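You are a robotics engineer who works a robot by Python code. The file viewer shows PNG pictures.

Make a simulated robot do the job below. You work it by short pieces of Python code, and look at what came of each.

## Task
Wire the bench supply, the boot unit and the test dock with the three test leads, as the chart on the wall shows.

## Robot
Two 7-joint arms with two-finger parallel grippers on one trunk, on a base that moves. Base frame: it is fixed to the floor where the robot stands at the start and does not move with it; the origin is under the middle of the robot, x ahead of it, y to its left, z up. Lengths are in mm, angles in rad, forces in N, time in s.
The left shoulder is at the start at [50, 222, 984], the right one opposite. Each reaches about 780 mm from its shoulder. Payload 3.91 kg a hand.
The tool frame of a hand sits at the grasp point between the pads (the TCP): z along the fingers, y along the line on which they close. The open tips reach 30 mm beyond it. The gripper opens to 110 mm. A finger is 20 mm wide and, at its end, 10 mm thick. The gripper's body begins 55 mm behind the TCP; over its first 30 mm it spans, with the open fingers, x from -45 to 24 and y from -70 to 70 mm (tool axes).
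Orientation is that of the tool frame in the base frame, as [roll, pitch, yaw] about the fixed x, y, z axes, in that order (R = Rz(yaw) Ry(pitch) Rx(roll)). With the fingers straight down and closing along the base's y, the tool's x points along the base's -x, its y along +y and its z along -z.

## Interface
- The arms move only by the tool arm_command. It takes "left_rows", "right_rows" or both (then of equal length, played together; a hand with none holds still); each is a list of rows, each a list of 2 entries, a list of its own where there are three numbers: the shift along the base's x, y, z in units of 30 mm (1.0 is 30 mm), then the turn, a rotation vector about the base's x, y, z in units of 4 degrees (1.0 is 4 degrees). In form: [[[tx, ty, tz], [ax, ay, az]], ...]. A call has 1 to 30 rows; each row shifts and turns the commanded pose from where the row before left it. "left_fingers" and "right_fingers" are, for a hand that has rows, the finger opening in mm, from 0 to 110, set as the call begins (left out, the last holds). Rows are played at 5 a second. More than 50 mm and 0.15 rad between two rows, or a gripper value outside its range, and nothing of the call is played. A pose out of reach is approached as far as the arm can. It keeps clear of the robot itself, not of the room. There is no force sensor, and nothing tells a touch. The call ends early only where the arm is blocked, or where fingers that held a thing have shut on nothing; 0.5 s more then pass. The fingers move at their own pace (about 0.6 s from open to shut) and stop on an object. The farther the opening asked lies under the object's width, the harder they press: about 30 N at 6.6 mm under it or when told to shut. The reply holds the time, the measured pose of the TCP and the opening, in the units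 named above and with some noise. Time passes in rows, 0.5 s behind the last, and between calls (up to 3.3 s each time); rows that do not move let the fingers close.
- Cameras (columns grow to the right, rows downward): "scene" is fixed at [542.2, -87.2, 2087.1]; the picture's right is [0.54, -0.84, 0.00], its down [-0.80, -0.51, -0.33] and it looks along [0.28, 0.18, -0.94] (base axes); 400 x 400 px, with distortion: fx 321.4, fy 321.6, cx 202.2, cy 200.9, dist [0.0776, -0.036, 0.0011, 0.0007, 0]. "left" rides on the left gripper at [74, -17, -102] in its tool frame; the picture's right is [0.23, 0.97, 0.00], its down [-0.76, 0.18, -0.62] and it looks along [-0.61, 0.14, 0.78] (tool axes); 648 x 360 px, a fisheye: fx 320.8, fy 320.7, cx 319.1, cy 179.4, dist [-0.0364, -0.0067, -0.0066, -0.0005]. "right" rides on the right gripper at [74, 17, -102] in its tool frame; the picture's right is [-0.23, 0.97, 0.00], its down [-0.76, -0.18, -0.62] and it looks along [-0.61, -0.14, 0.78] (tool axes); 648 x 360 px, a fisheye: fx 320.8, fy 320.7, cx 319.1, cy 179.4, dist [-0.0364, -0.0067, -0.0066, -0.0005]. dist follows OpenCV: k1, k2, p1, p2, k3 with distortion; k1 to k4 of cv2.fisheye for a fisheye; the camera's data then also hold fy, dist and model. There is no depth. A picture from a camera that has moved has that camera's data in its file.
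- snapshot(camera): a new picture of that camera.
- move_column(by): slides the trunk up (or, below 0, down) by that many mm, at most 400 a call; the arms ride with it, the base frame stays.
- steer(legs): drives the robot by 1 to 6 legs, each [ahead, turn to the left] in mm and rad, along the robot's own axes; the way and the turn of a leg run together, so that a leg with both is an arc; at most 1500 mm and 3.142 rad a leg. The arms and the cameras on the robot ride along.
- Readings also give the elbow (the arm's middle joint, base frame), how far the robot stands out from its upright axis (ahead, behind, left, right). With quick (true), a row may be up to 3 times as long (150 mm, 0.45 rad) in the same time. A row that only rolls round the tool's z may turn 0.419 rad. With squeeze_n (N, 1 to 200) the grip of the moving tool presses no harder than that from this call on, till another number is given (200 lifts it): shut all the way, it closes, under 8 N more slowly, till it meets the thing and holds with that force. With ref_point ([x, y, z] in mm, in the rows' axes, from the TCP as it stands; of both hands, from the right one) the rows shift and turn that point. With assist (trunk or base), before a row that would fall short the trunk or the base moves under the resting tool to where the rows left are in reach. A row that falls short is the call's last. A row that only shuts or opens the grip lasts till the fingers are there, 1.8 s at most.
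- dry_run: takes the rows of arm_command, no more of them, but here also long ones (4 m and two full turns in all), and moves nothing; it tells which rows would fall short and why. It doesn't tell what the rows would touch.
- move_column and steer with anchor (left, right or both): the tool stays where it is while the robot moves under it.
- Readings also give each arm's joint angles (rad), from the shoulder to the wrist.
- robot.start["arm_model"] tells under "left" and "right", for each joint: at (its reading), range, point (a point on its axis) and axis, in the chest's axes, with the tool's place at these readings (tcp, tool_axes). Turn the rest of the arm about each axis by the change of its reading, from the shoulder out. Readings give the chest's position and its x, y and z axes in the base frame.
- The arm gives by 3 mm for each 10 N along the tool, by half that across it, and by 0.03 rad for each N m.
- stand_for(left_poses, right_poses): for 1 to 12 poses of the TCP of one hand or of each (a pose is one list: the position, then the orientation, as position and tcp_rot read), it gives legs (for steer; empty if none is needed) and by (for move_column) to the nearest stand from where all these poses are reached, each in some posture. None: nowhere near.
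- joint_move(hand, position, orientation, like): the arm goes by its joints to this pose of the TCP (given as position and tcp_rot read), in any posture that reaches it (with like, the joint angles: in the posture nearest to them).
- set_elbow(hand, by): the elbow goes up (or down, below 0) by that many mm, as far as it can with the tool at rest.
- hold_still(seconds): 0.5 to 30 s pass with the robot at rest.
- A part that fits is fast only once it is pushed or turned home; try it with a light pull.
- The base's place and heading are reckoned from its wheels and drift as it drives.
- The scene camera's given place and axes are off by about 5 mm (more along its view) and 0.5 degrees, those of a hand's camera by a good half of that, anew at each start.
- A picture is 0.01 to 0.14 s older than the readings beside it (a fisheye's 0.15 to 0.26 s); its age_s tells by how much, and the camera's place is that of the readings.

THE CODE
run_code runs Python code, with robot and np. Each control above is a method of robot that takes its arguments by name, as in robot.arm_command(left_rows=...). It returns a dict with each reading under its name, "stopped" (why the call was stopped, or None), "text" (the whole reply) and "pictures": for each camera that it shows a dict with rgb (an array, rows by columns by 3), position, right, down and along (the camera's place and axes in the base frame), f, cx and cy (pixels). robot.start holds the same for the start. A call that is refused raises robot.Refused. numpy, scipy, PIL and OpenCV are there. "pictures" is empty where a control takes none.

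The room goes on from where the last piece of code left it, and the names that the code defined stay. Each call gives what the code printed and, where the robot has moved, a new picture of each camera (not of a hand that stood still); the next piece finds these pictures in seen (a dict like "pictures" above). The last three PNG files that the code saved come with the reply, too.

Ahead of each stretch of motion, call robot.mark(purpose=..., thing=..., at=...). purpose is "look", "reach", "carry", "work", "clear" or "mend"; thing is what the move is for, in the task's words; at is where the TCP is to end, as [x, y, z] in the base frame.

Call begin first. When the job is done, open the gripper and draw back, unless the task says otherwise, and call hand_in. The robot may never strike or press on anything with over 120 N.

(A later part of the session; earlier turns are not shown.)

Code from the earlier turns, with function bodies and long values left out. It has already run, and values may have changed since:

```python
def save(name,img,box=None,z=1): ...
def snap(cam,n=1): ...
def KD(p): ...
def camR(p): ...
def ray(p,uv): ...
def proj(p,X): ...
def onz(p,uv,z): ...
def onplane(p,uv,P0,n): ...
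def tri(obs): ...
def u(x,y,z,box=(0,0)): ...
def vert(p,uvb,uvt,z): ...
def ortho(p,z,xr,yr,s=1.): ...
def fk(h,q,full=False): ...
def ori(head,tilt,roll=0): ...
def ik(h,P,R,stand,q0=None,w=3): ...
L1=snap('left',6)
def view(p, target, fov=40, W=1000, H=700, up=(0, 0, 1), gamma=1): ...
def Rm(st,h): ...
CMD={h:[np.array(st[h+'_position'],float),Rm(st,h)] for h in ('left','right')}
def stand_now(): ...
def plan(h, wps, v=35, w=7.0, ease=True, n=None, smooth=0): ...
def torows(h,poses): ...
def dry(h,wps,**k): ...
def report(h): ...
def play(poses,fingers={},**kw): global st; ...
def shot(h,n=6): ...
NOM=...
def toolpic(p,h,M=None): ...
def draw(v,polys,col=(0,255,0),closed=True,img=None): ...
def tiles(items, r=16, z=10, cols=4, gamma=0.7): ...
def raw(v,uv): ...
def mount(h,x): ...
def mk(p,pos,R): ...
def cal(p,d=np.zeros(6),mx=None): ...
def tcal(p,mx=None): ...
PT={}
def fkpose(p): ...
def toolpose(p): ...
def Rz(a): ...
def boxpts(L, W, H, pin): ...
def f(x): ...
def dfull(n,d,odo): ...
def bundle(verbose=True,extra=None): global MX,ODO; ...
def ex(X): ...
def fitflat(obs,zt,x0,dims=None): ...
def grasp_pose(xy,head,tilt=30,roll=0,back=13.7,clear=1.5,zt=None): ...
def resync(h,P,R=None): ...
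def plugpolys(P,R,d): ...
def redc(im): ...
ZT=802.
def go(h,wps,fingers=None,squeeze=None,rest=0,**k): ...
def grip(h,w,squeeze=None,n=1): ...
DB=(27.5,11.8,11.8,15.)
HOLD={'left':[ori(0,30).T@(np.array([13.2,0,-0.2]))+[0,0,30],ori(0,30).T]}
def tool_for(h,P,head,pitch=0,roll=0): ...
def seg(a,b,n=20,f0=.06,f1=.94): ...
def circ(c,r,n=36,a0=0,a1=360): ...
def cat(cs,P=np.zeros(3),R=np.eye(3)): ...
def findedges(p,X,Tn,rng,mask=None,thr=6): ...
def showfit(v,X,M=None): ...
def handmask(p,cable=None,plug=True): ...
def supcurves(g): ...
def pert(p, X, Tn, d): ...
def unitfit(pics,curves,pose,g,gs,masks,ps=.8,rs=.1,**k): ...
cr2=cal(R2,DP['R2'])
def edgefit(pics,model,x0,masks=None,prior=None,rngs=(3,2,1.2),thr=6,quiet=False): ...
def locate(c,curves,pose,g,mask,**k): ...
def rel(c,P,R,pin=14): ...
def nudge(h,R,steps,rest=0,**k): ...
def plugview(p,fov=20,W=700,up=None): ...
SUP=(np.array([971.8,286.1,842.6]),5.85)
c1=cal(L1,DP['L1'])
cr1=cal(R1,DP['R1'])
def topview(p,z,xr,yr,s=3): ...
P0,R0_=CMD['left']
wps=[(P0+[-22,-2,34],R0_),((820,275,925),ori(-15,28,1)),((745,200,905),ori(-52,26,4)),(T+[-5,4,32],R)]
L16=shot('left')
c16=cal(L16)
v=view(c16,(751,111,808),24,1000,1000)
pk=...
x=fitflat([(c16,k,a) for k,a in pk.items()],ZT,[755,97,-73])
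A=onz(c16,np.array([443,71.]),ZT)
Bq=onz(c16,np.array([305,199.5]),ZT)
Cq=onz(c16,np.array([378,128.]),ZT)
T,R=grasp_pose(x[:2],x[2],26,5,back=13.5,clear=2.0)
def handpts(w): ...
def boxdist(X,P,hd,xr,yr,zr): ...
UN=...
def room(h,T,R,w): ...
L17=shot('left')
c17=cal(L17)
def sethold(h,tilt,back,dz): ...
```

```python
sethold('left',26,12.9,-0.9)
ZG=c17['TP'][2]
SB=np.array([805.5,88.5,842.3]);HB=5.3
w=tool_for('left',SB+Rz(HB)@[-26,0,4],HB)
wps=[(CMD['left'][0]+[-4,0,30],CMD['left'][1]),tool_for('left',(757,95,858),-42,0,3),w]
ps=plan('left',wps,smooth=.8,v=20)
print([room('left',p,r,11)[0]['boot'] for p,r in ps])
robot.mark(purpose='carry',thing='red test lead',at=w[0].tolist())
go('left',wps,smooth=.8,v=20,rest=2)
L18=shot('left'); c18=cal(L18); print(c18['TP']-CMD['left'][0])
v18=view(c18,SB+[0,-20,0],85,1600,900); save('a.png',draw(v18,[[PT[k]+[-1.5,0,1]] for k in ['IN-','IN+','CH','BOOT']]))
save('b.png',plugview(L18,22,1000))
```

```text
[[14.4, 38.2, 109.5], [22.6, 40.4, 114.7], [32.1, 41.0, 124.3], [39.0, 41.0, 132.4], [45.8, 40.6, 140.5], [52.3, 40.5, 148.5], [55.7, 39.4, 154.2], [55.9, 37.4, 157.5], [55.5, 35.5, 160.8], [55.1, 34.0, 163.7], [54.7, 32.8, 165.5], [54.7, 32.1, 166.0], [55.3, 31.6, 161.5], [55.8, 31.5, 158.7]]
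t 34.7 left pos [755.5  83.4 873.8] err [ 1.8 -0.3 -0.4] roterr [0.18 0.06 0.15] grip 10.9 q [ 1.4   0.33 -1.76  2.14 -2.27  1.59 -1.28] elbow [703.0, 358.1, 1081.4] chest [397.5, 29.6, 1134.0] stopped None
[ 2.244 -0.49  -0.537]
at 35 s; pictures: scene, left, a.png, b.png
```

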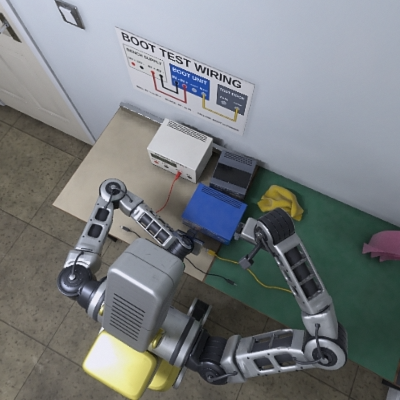

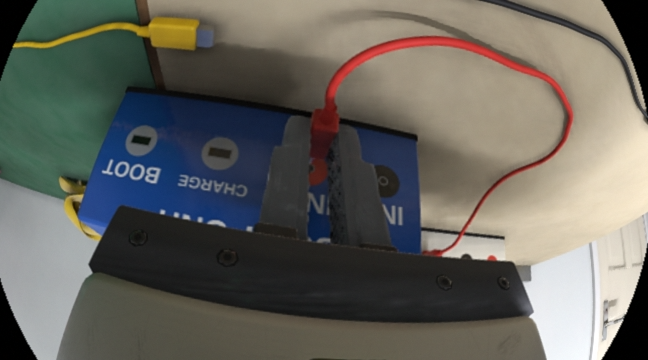

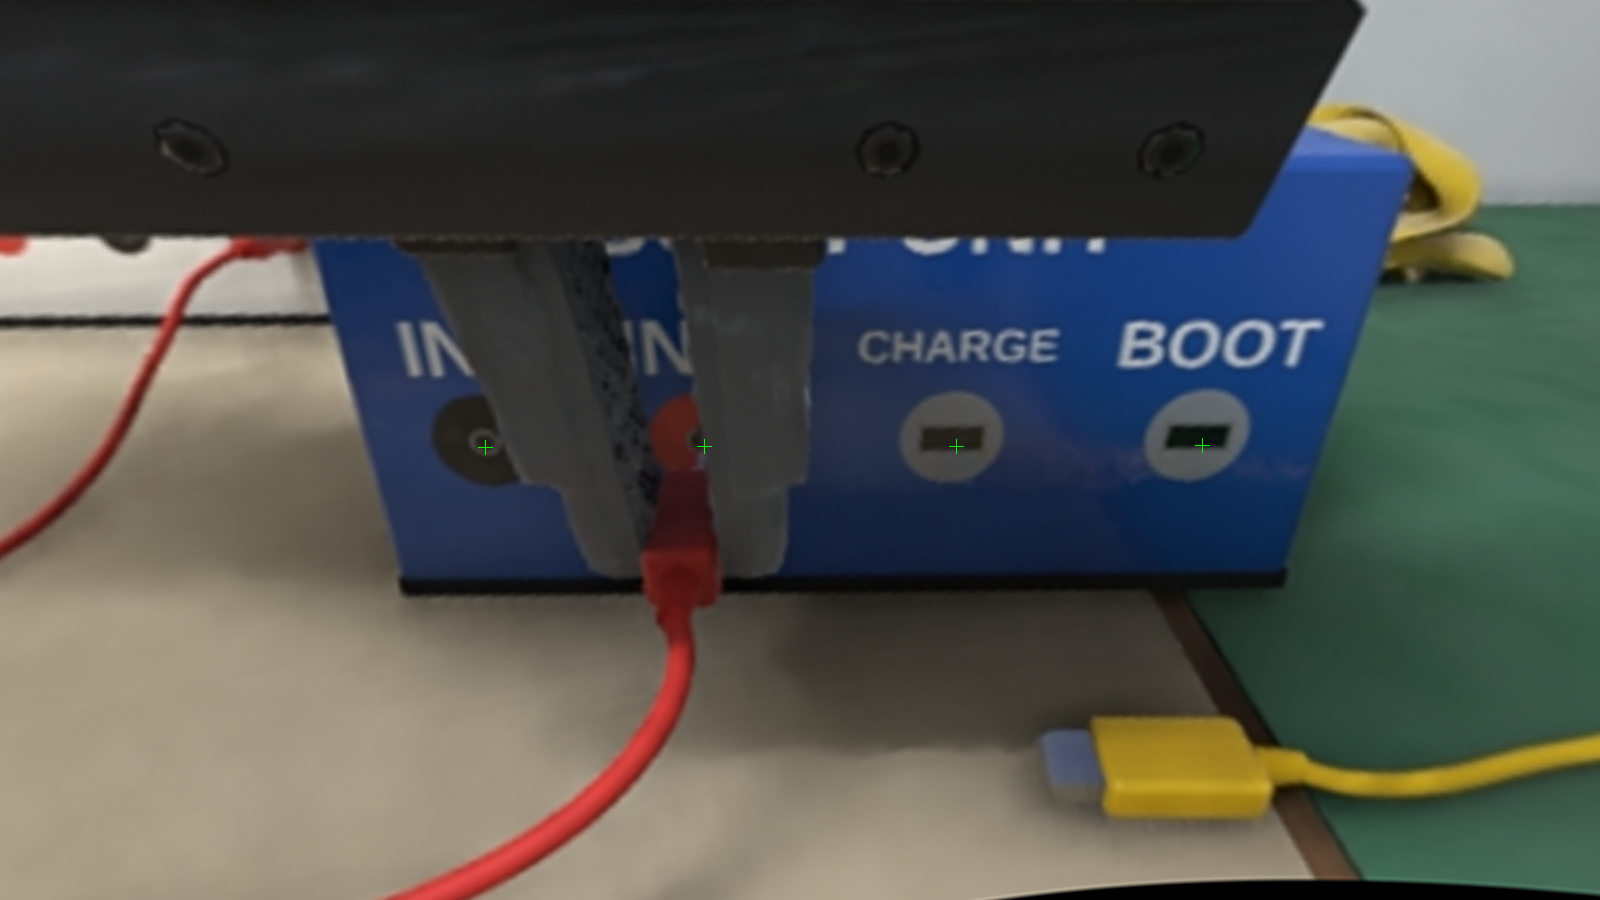

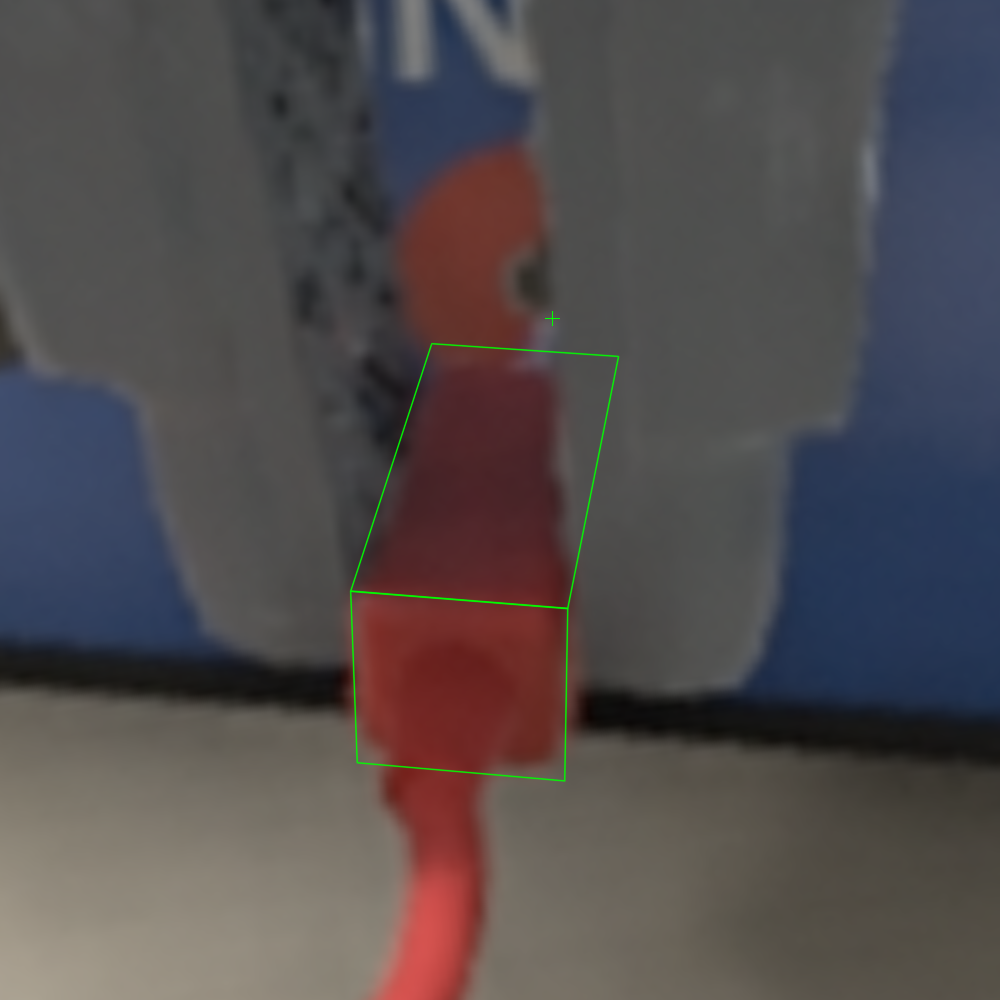

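```python
n=Rz(HB)@[1,0,0]
pts={k:onplane(v18,np.array(a),SB,n) for k,a in dict(m=(484,441),p=(701,440),ch=(951,438),bo=(1197,436),bl=(402,578),br=(1286,570),tr=(1413,163)).items()}
for k in pts: print(k,pts[k],Rz(HB).T@(pts[k]-pts['p']))
def bootcurves(g):
    ym,yc,yb,r,zb,yr,yl,zt,dp=g
    return [circ((0,0,0),r),circ((0,ym,0),r),circ((0,yc,0),r),circ((0,yb,0),r),seg((0,yr,zb),(0,yl,zb),60,.02,.98),seg((0,yr,zb-4),(0,yl,zb-4),60,.02,.98),seg((0,yr,zb),(0,yr,zt),20),seg((0,yl,zb),(0,yl,zt),20),
            seg((0,yl,zb-4),(dp,yl,zb-4),20)][:8]
m18=handmask(L18,[(330,110),(335,80),(360,55)])
xb,M,mod=unitfit([c18,c16,c17,c1,cr2],bootcurves,np.r_[pts['p'],HB],[47,-53.5,-106.5,10.9,-36.6,-136,72.5,56,160],[3,3,3,.3,.3,3,3,.01,.01],[m18,handmask(L16,plug=False),handmask(L17),handmask(dict(L1,w=110),plug=False),None],rngs=(4,2.5,1.5,1.2),rs=.2,thr=4)
print(xb[13:].reshape(-1,6))
save('a.png',showfit(v18,mod(xb,0)[0],M[0]))
save('b.png',showfit(view(c17,SB+[0,30,0],70,1000,700),mod(xb,2)[0],M[2]))
```

```text
m [801.165 135.235 843.668] [-0.    45.893 -0.099]
p [805.404  89.538 843.767] [0. 0. 0.]
ch [810.296  36.797 844.086] [  0.    -52.968   0.319]
bo [815.116 -15.162 844.407] [  -0.    -105.149    0.64 ]
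bl [798.84  160.297 807.8  ] [ -0.     71.062 -35.967]
br [817.739 -43.429 809.213] [   0.    -133.538  -34.554]
tr [817.609 -42.03  900.325] [  -0.    -132.133   56.558]
x [ 806.12   88.84  843.03    5.17   46.85  -53.37 -106.33   11.13  -37.26 -134.44   72.68   56.    160.     -1.95   -0.7     0.51    0.23   -0.02
   -0.23    1.55    0.32    0.51    0.11    0.1     0.25    1.42    0.42   -0.13    0.06    0.06    0.17    0.36   -0.34   -0.7    -0.09   -0.07
    0.07   -1.38    0.3    -0.18    0.2    -0.28    0.09] 
sd [0.53 0.51 0.53 0.1  0.21 0.22 0.25 0.03 0.11 0.28 0.25 0.01 0.01 0.46 0.5  0.47 0.07 0.13 0.13 0.53 0.51 0.49 0.09 0.16 0.11 0.52 0.51 0.5  0.13
 0.18 0.15 0.73 0.74 0.73 0.09 0.08 0.09 0.68 0.7  0.73 0.1  0.09 0.11] n [207, 134, 57, 274, 272] med res 0.2
[[-1.95  -0.696  0.508  0.23  -0.023 -0.229]
 [ 1.55   0.322  0.511  0.113  0.102  0.249]
 [ 1.424  0.42  -0.131  0.059  0.063  0.169]
 [ 0.356 -0.343 -0.701 -0.086 -0.07   0.075]
 [-1.379  0.298 -0.184  0.2   -0.276  0.087]]
at 35 s; pictures: a.png, b.png
```

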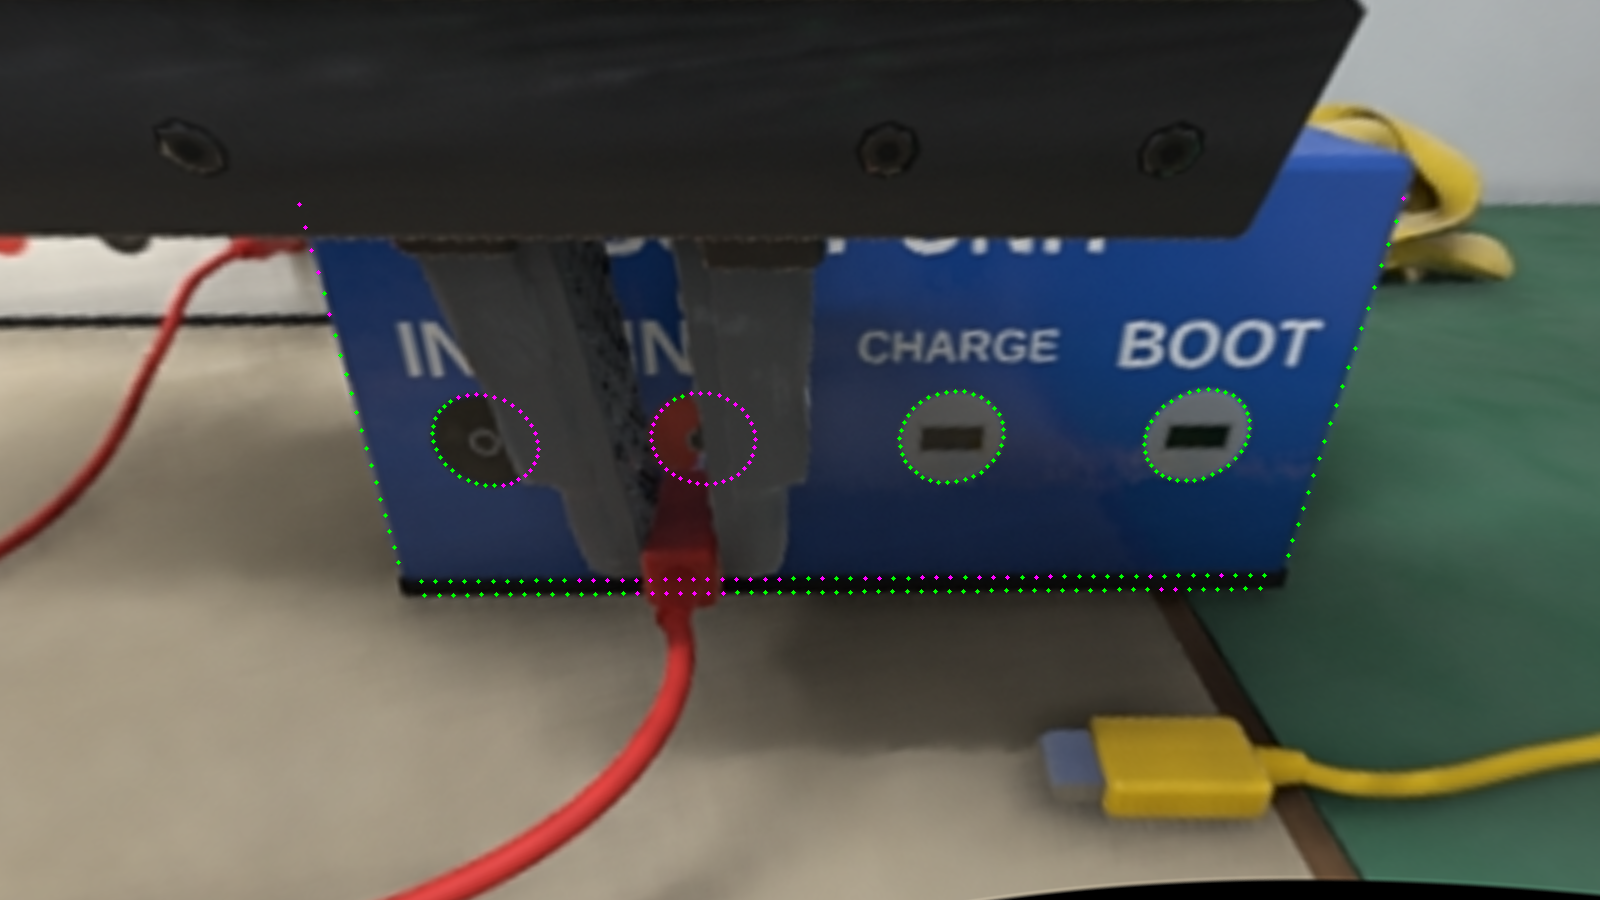

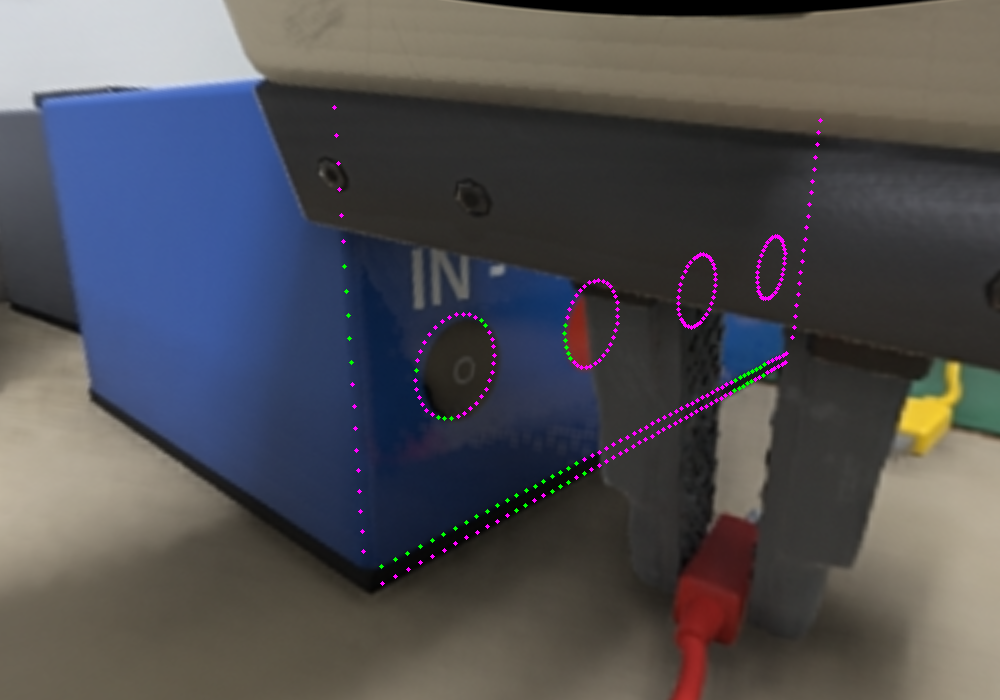

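```python
GB=xb[4:13]
P,R,X,M=locate(c18,bootcurves,np.r_[808,89.5,842.5,5.3],GB,m18,thr=4); e=rel(c18,P,R)
HB=5.3
d=np.array([-18,-.2,.4])-e
robot.mark(purpose='carry',thing='red test lead',at=(CMD['left'][0]+Rz(HB)@d).tolist())
nudge('left',Rz(HB),[d*[.5,.7,.7],d],rest=2)
L19=shot('left'); c19=cal(L19); print(c19['TP']-CMD['left'][0],c19['TP'])
P,R,X,M=locate(c19,bootcurves,np.r_[P,5.3],GB,m18,thr=4); e=rel(c19,P,R)
save('a.png',plugview(L19,22,1000))
```

```text
unit at [808.04  89.59 842.47] heading 5.44 rot [ 0.21 -0.03 -0.  ] n 207
face rel [-26.45  -1.31   3.27] tip rel [-12.45  -1.31   3.28] yaw,pitch,roll [ 0.03 -0.06  0.41]
t 35.6 left pos [762.1  83.5 869.8] err [ 0.1 -2.1 -1.5] roterr [0.28 0.13 0.09] grip 10.9 q [ 1.4   0.34 -1.76  2.11 -2.27  1.57 -1.3 ] elbow [705.5, 361.1, 1084.8] chest [397.6, 29.5, 1134.0] stopped None
[ 1.227 -2.548 -1.211] [763.205  83.033 870.083]
unit at [807.86  87.5  841.79] heading 5.11 rot [ 0.09 -0.1   0.  ] n 223
face rel [-18.87  -0.21   0.35] tip rel [-4.87 -0.14  0.35] yaw,pitch,roll [ 0.29 -0.01  0.34]
at 36 s; pictures: scene, left, a.png
```

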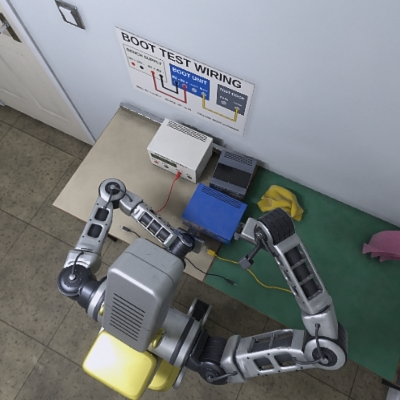

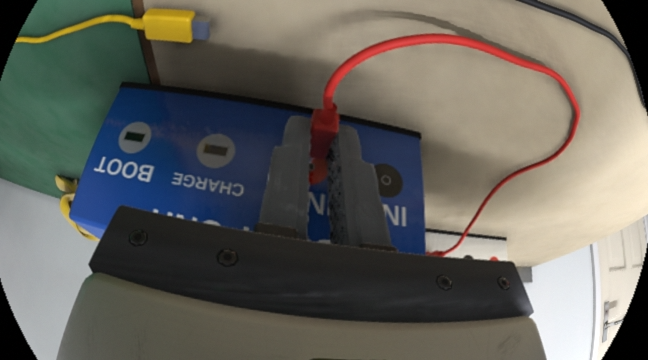

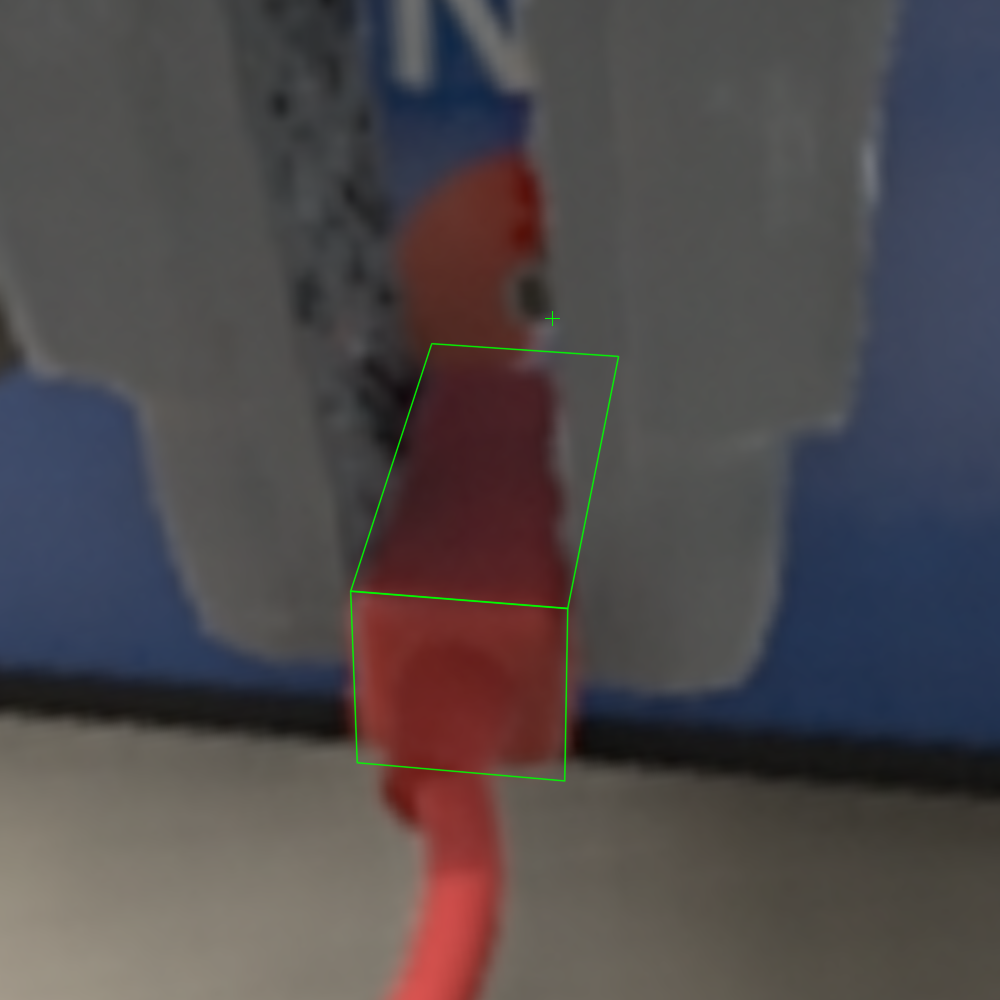

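```python
robot.mark(purpose='work',thing='red test lead',at=(CMD['left'][0]+Rz(HB)@[18,0,0]).tolist())
nudge('left',Rz(HB),[(2.5,-.05,.1),(5,-.05,.1),(8,-.05,.1),(11,-.05,.1),(14,-.05,.1)],rest=2)
L20=shot('left'); c20=cal(L20); print(c20['TP']-CMD['left'][0],c20['TP'])
P,R,X,M=locate(c20,bootcurves,np.r_[P,5.3],GB,m18,thr=4,rngs=(6,3,1.5,1.2)); e=rel(c20,P,R)
save('a.png',np.hstack([plugview(L19,22),plugview(L20,22)]))
save('b.png',showfit(view(c20,P,90,1200,700),X,M))
```

```text
t 37.1 left pos [773.7  85.  870.7] err [-2.2 -1.8 -0.7] roterr [0.46 0.38 0.36] grip 10.9 q [ 1.41  0.34 -1.75  2.08 -2.25  1.55 -1.34] elbow [703.4, 358.6, 1084.2] chest [397.0, 29.7, 1134.0] stopped None
[-1.35 -2.05  0.32] [774.573  84.775 871.714]
unit at [808.06  87.84 841.99] heading 5.20 rot [ 0.09 -0.03  0.  ] n 225
face rel [-7.75  0.41  1.7 ] tip rel [6.25 0.51 1.63] yaw,pitch,roll [0.4  0.3  0.59]
at 37 s; pictures: scene, left, a.png, b.png
```

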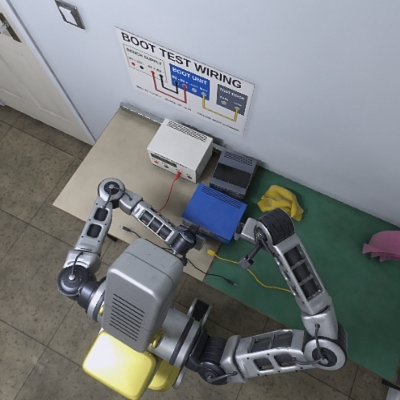

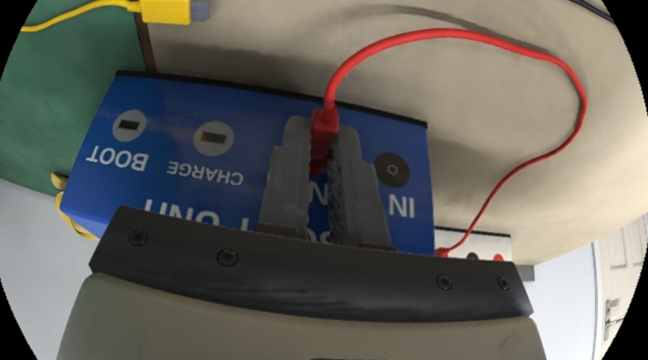

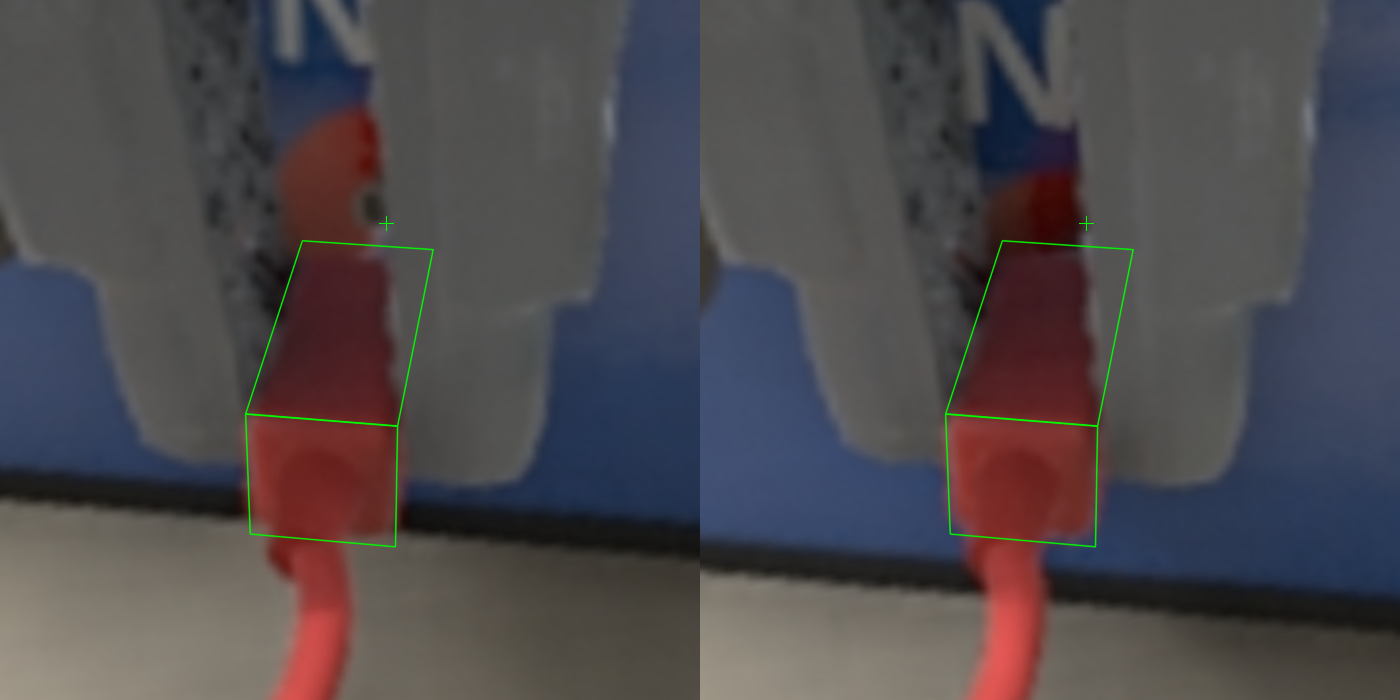

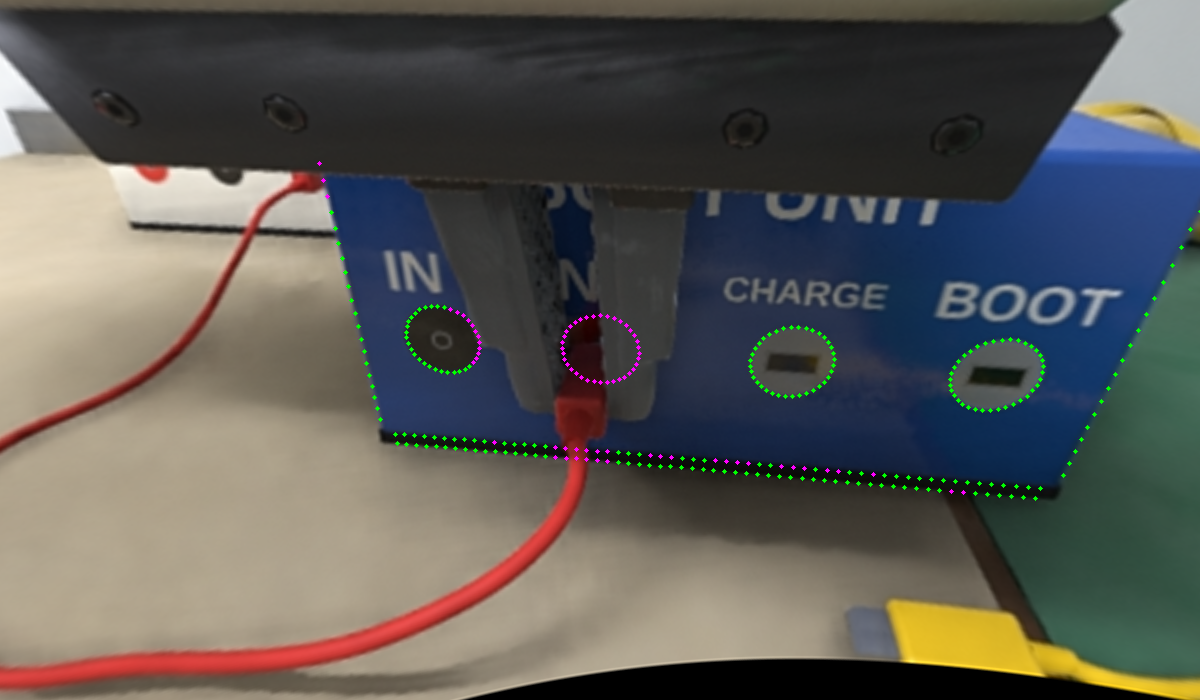

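```python
nudge('left',Rz(HB),[(3,.5,.8),(6,.5,.8),(8,.5,.8),(9.5,.5,.8)],rest=2)
L21=shot('left'); c21=cal(L21); print(c21['TP']-CMD['left'][0],c21['TP'])
P,R,X,M=locate(c21,bootcurves,np.r_[P,5.3],GB,m18,thr=4,rngs=(6,3,1.5,1.2)); e=rel(c21,P,R)
save('a.png',np.hstack([plugview(L20,22),plugview(L21,22)]))
save('b.png',showfit(view(c21,P,90,1200,700),X,M))
```

```text
t 38.4 left pos [780.1  87.  871.5] err [-5.2 -1.2 -0.7] roterr [0.32 0.82 0.02] grip 10.9 q [ 1.42  0.35 -1.75  2.06 -2.24  1.52 -1.37] elbow [703.0, 363.0, 1085.6] chest [396.7, 29.4, 1134.3] stopped None
[-4.518 -1.133 -0.459] [780.818  87.067 871.735]
unit at [808.21  89.29 841.8 ] heading 5.16 rot [ 0.17 -0.17 -0.  ] n 233
face rel [-1.86  0.46  1.68] tip rel [12.14  0.48  1.52] yaw,pitch,roll [0.1  0.67 0.51]
at 38 s; pictures: scene, left, a.png, b.png
```

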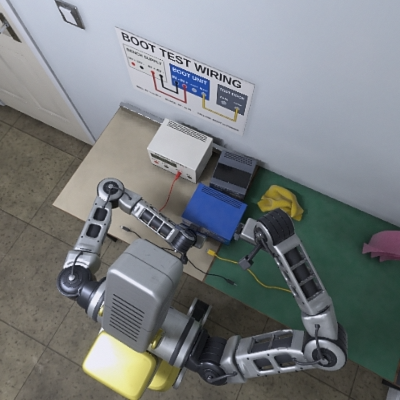

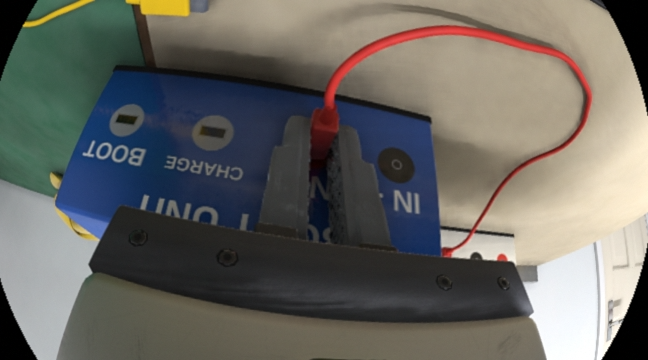

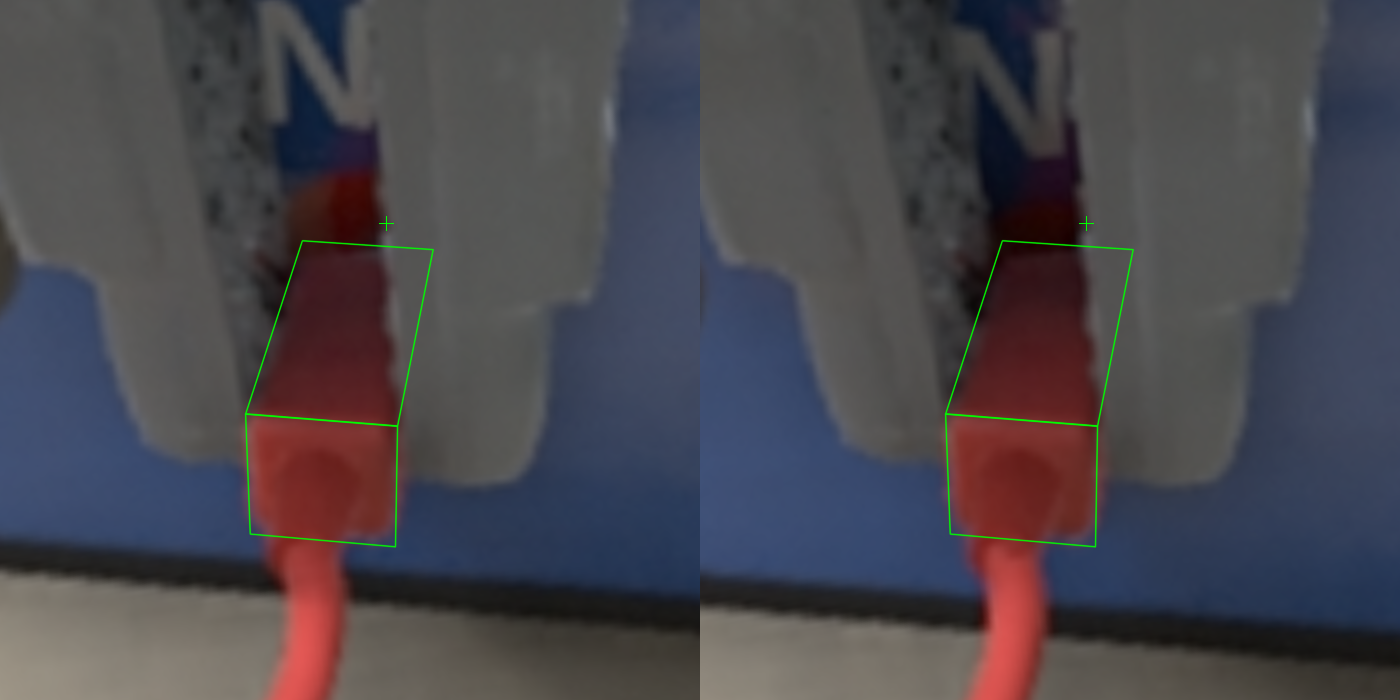

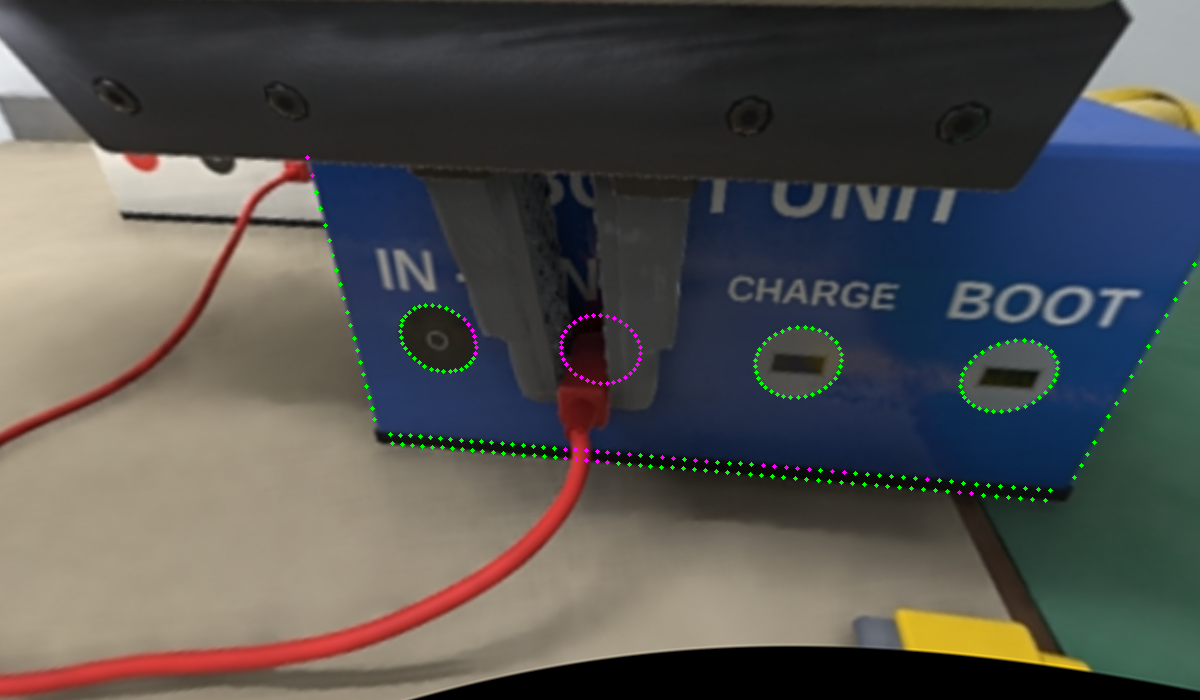

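```python
nudge('left',Rz(HB),[(2,0,0),(2,0,0),(-2,0,0),(-5.5,0,0),(-6.8,0,0)],rest=2)
L22=shot('left'); c22=cal(L22); print(c22['TP']-CMD['left'][0],c22['TP'])
P,R,X,M=locate(c22,bootcurves,np.r_[P,5.3],GB,m18,thr=4,rngs=(6,3,1.5,1.2)); e=rel(c22,P,R)
save('a.png',np.hstack([plugview(L21,22),plugview(L22,22)]))
```

```text
t 39.9 left pos [779.8  87.  871.1] err [ 1.2 -0.6 -1.1] roterr [0.27 0.19 0.15] grip 10.9 q [ 1.42  0.35 -1.75  2.07 -2.26  1.53 -1.35] elbow [704.4, 362.7, 1085.4] chest [398.0, 28.7, 1133.5] stopped None
[ 2.562 -0.836 -1.08 ] [781.127  86.736 871.115]
unit at [808.89  89.04 841.53] heading 5.15 rot [ 0.14 -0.13  0.  ] n 235
face rel [-1.9   0.41  1.63] tip rel [12.1   0.47  1.62] yaw,pitch,roll [0.22 0.04 0.37]
at 40 s; pictures: scene, a.png
```

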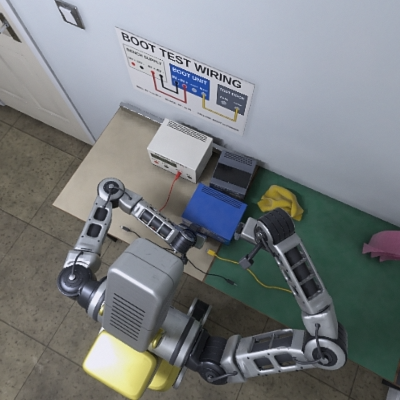

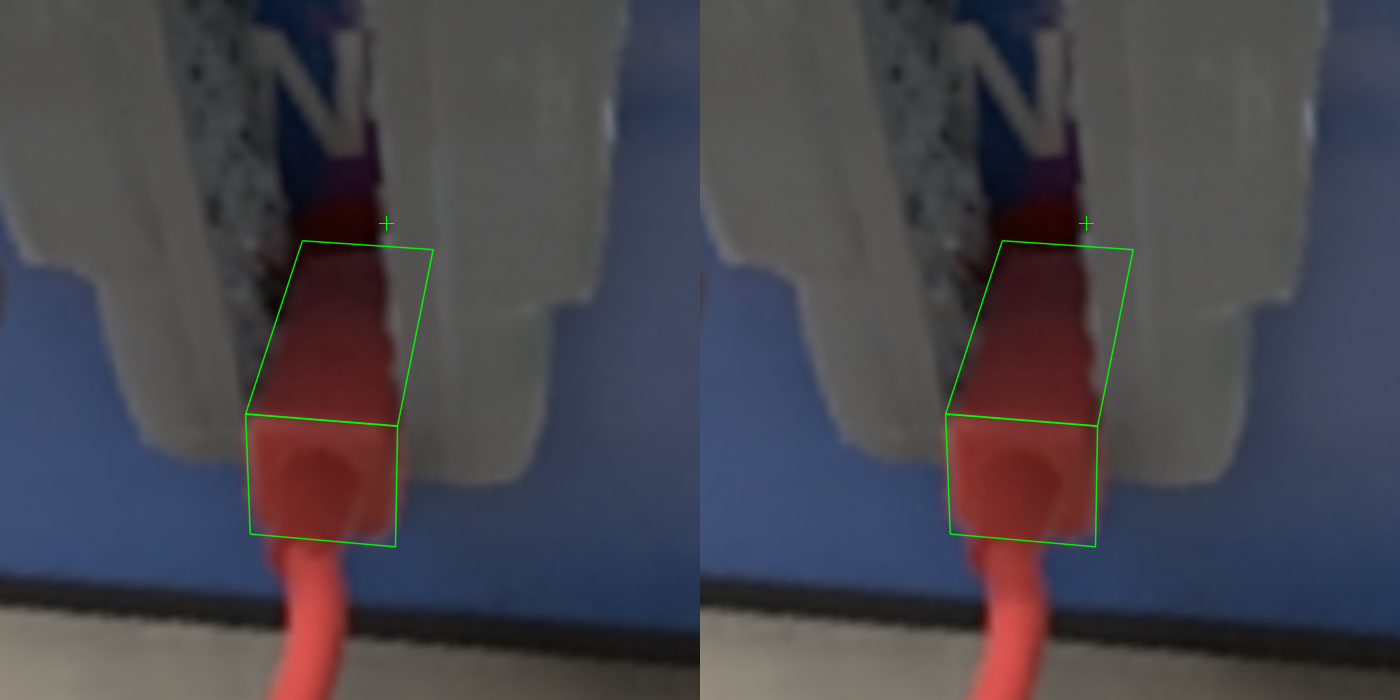

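```python
BOOTP=(np.array([807.5,88.8,842.2]),5.2)
print(onz(c16,np.array([184,205.]),808),onz(cr1,np.array([384.5,160.5]),808))
save('a.png',topview(cr1,808,(650,830),(-520,30),2.6))
w=tool_for('left',SUP[0]+Rz(5.85)@[-1,-47.8,1],5.85); print(room('left',*w,27))
T,R=grasp_pose((702,-137),-86,28,0)
P0,R0_=CMD['left']
wps=[(P0+[-14,-1,34],R0_),((735,-20,915),ori(-45,28)),(T+[0,4,32],R),(T,R)]
dry('left',wps)
```

```text
[ 699.75  -120.447  808.   ] [ 699.981 -125.312  808.   ]
({'boot': [10.1, 29.7, 26.7], 'sup': [9.8, 4.9, 123.9]}, 'lowest', 38.1)
every row is in reach
at 40 s; pictures: scene, a.png
```

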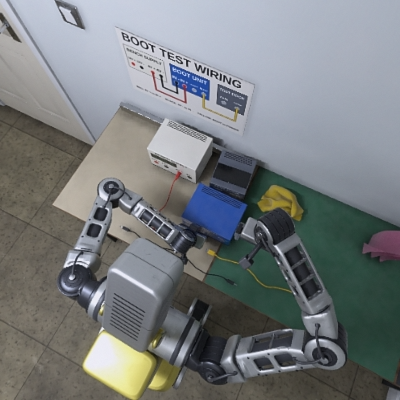

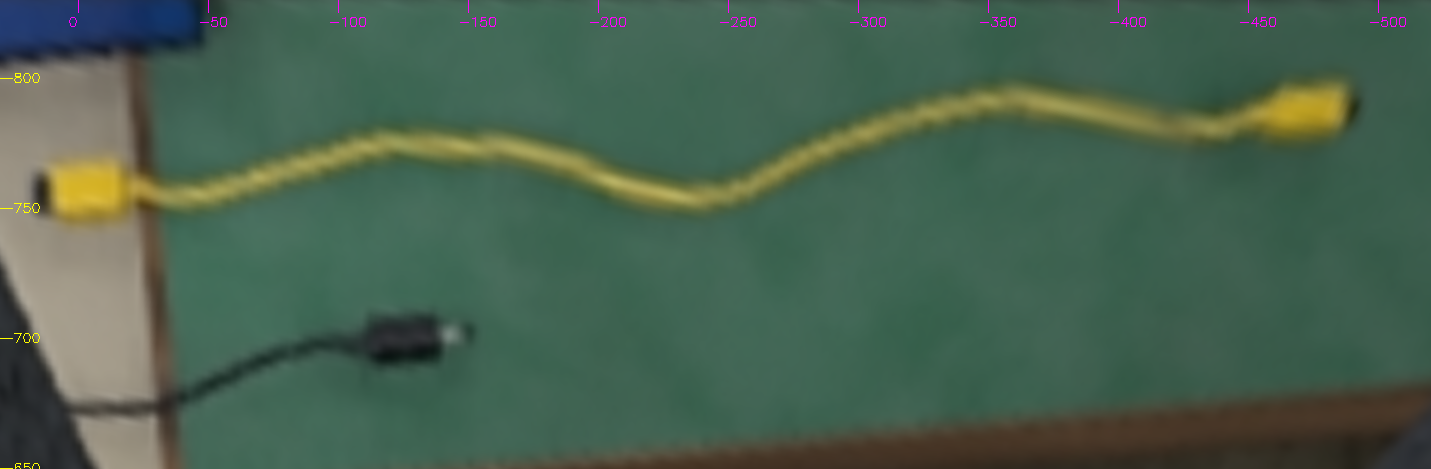

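```python
T,R=grasp_pose((701,-138),-87,28,0)
wps=[(P0+[-20,-2,36],R0_),((725,-15,912),ori(-45,28)),(T+[0,4,30],R)]
print([room('left',p,r,27)[0]['boot'] for p,r in plan('left',wps,smooth=.8,v=30)])
robot.mark(purpose='clear',thing='red test lead',at=wps[0][0].tolist())
grip('left',27)
robot.mark(purpose='reach',thing='black test lead',at=T.tolist())
go('left',wps,smooth=.8,rest=2,v=30)
L23=shot('left'); c23=cal(L23); print(c23['TP']-CMD['left'][0])
v=view(c23,(700,-125,808),24,1000,1000,gamma=.7); save('a.png',draw(v,plugpolys(np.array([701,-138,808]),Rz(-87),DB)))
```

```text
[[55.9, 13.4, 145.9], [77.3, 25.0, 165.0], [82.7, 29.8, 176.8], [83.1, 33.3, 180.2], [83.6, 37.2, 181.9], [84.2, 41.6, 182.3], [85.0, 46.3, 181.5], [85.9, 51.5, 179.7], [86.2, 57.2, 176.5], [83.3, 63.2, 170.5], [78.6, 69.7, 162.4], [74.6, 75.0, 153.6], [71.5, 82.3, 144.6], [69.4, 90.7, 135.4], [68.2, 95.1, 126.3], [68.2, 96.6, 121.8]]
t 40.5 left pos [779.8  87.1 871.2] err [ 1.2 -0.5 -1. ] roterr [0.27 0.19 0.15] grip 27.0 q [ 1.42  0.35 -1.75  2.07 -2.26  1.53 -1.35] elbow [704.4, 362.7, 1085.4] chest [398.0, 28.7, 1133.5] stopped None
t 44.2 left pos [ 698.9 -108.1  862. ] err [-0.6 -1.8 -2.7] roterr [ 0.05 -0.28  0.03] grip 27.0 q [ 1.46 -0.   -1.82  1.8  -1.88  0.88 -2.85] elbow [726.3, 260.3, 1094.6] chest [397.9, 28.7, 1133.5] stopped None
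[ 0.802 -1.63  -1.891]
at 44 s; pictures: scene, left, a.png
```

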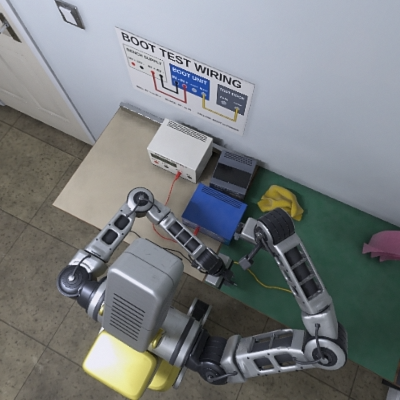

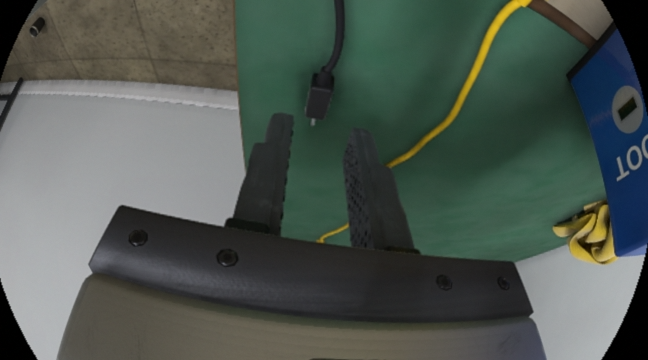

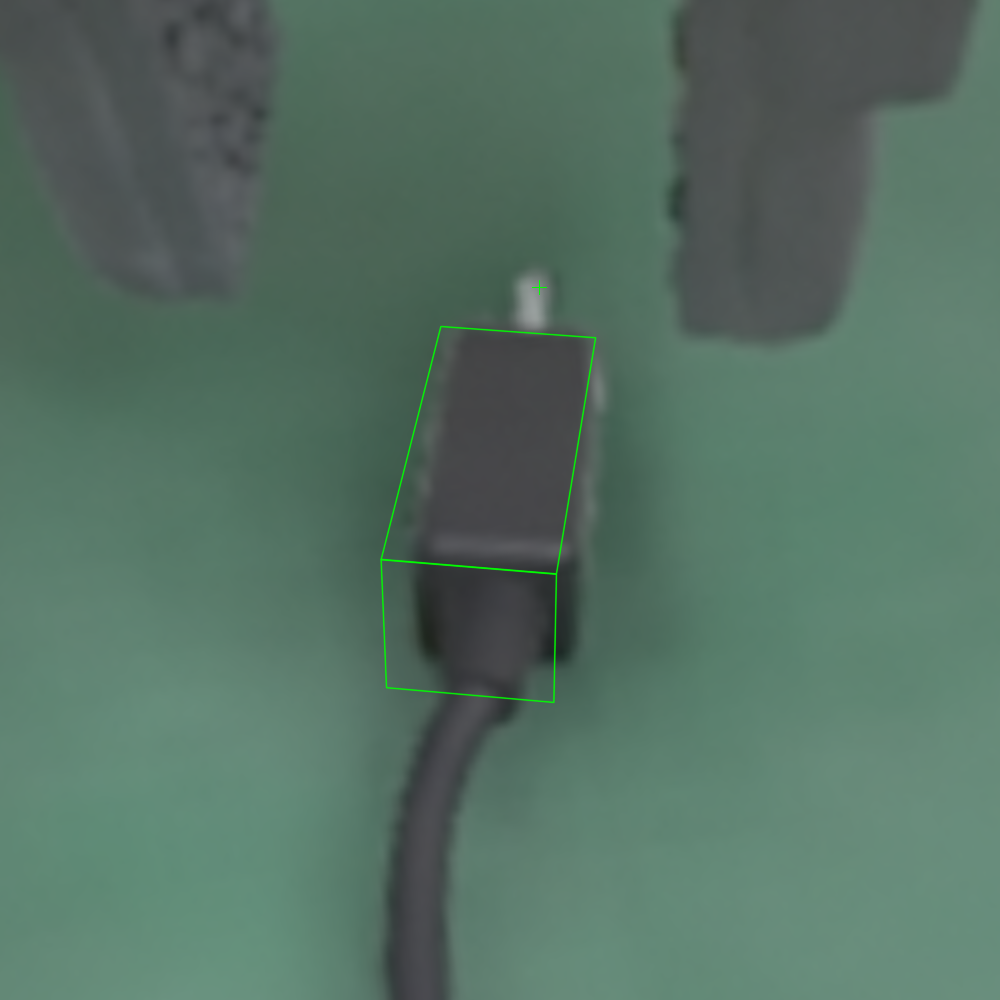

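```python
pk={k:raw(v,a) for k,a in dict(TFL=(448,318),TFR=(596,328),TBL=(416,540),TBR=(578,551),pin=(537,272),BBL=(419,657),BBR=(575,668)).items()}
x=fitflat([(c23,k,a) for k,a in pk.items()],ZT,[701,-138,-87])
T,R=grasp_pose(x[:2],x[2],28,0,back=13.7,clear=.8)
resync('left',c23['TP'],c23['TR'])
print(T-CMD['left'][0])
robot.mark(purpose='reach',thing='black test lead',at=T.tolist())
go('left',[(T+[0,0,12],R),(T,R)],v=14)
grip('left',0)
L24=shot('left'); c24=cal(L24); print(c24['TP']-CMD['left'][0],c24['TP'])
sethold('left',28,13.7,5.9-.8-4.7)
save('a.png',plugview(L24,22,1000))
```

```text
fit [ 700.995 -140.622  -84.185   26.558   11.185   10.882   15.408] res [-0.4 -0.3 -0.   0.2  0.2 -0.1 -0.1  0.2  0.2  0.   0.1 -0.2 -0.   0.2]
[ -2.168  -5.097 -28.809]
t 45.3 left pos [ 697.7 -112.7  834. ] err [-0.5  0.3  0. ] roterr [-0.07 -0.04 -0.23] grip 27.0 q [ 1.4  -0.03 -1.87  1.76 -1.98  0.85 -2.77] elbow [720.4, 252.2, 1076.0] chest [398.0, 28.7, 1133.5] stopped None
t 45.9 left pos [ 699.2 -111.7  833.9] err [ 1.   1.3 -0.1] roterr [-0.07 -0.04 -0.23] grip 11.0 q [ 1.4  -0.03 -1.87  1.76 -1.98  0.85 -2.78] elbow [719.3, 252.7, 1078.1] chest [397.9, 28.7, 1133.5] stopped None
[2.199 1.072 0.074] [ 700.379 -111.909  834.057]
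at 46 s; pictures: scene, left, a.png
```

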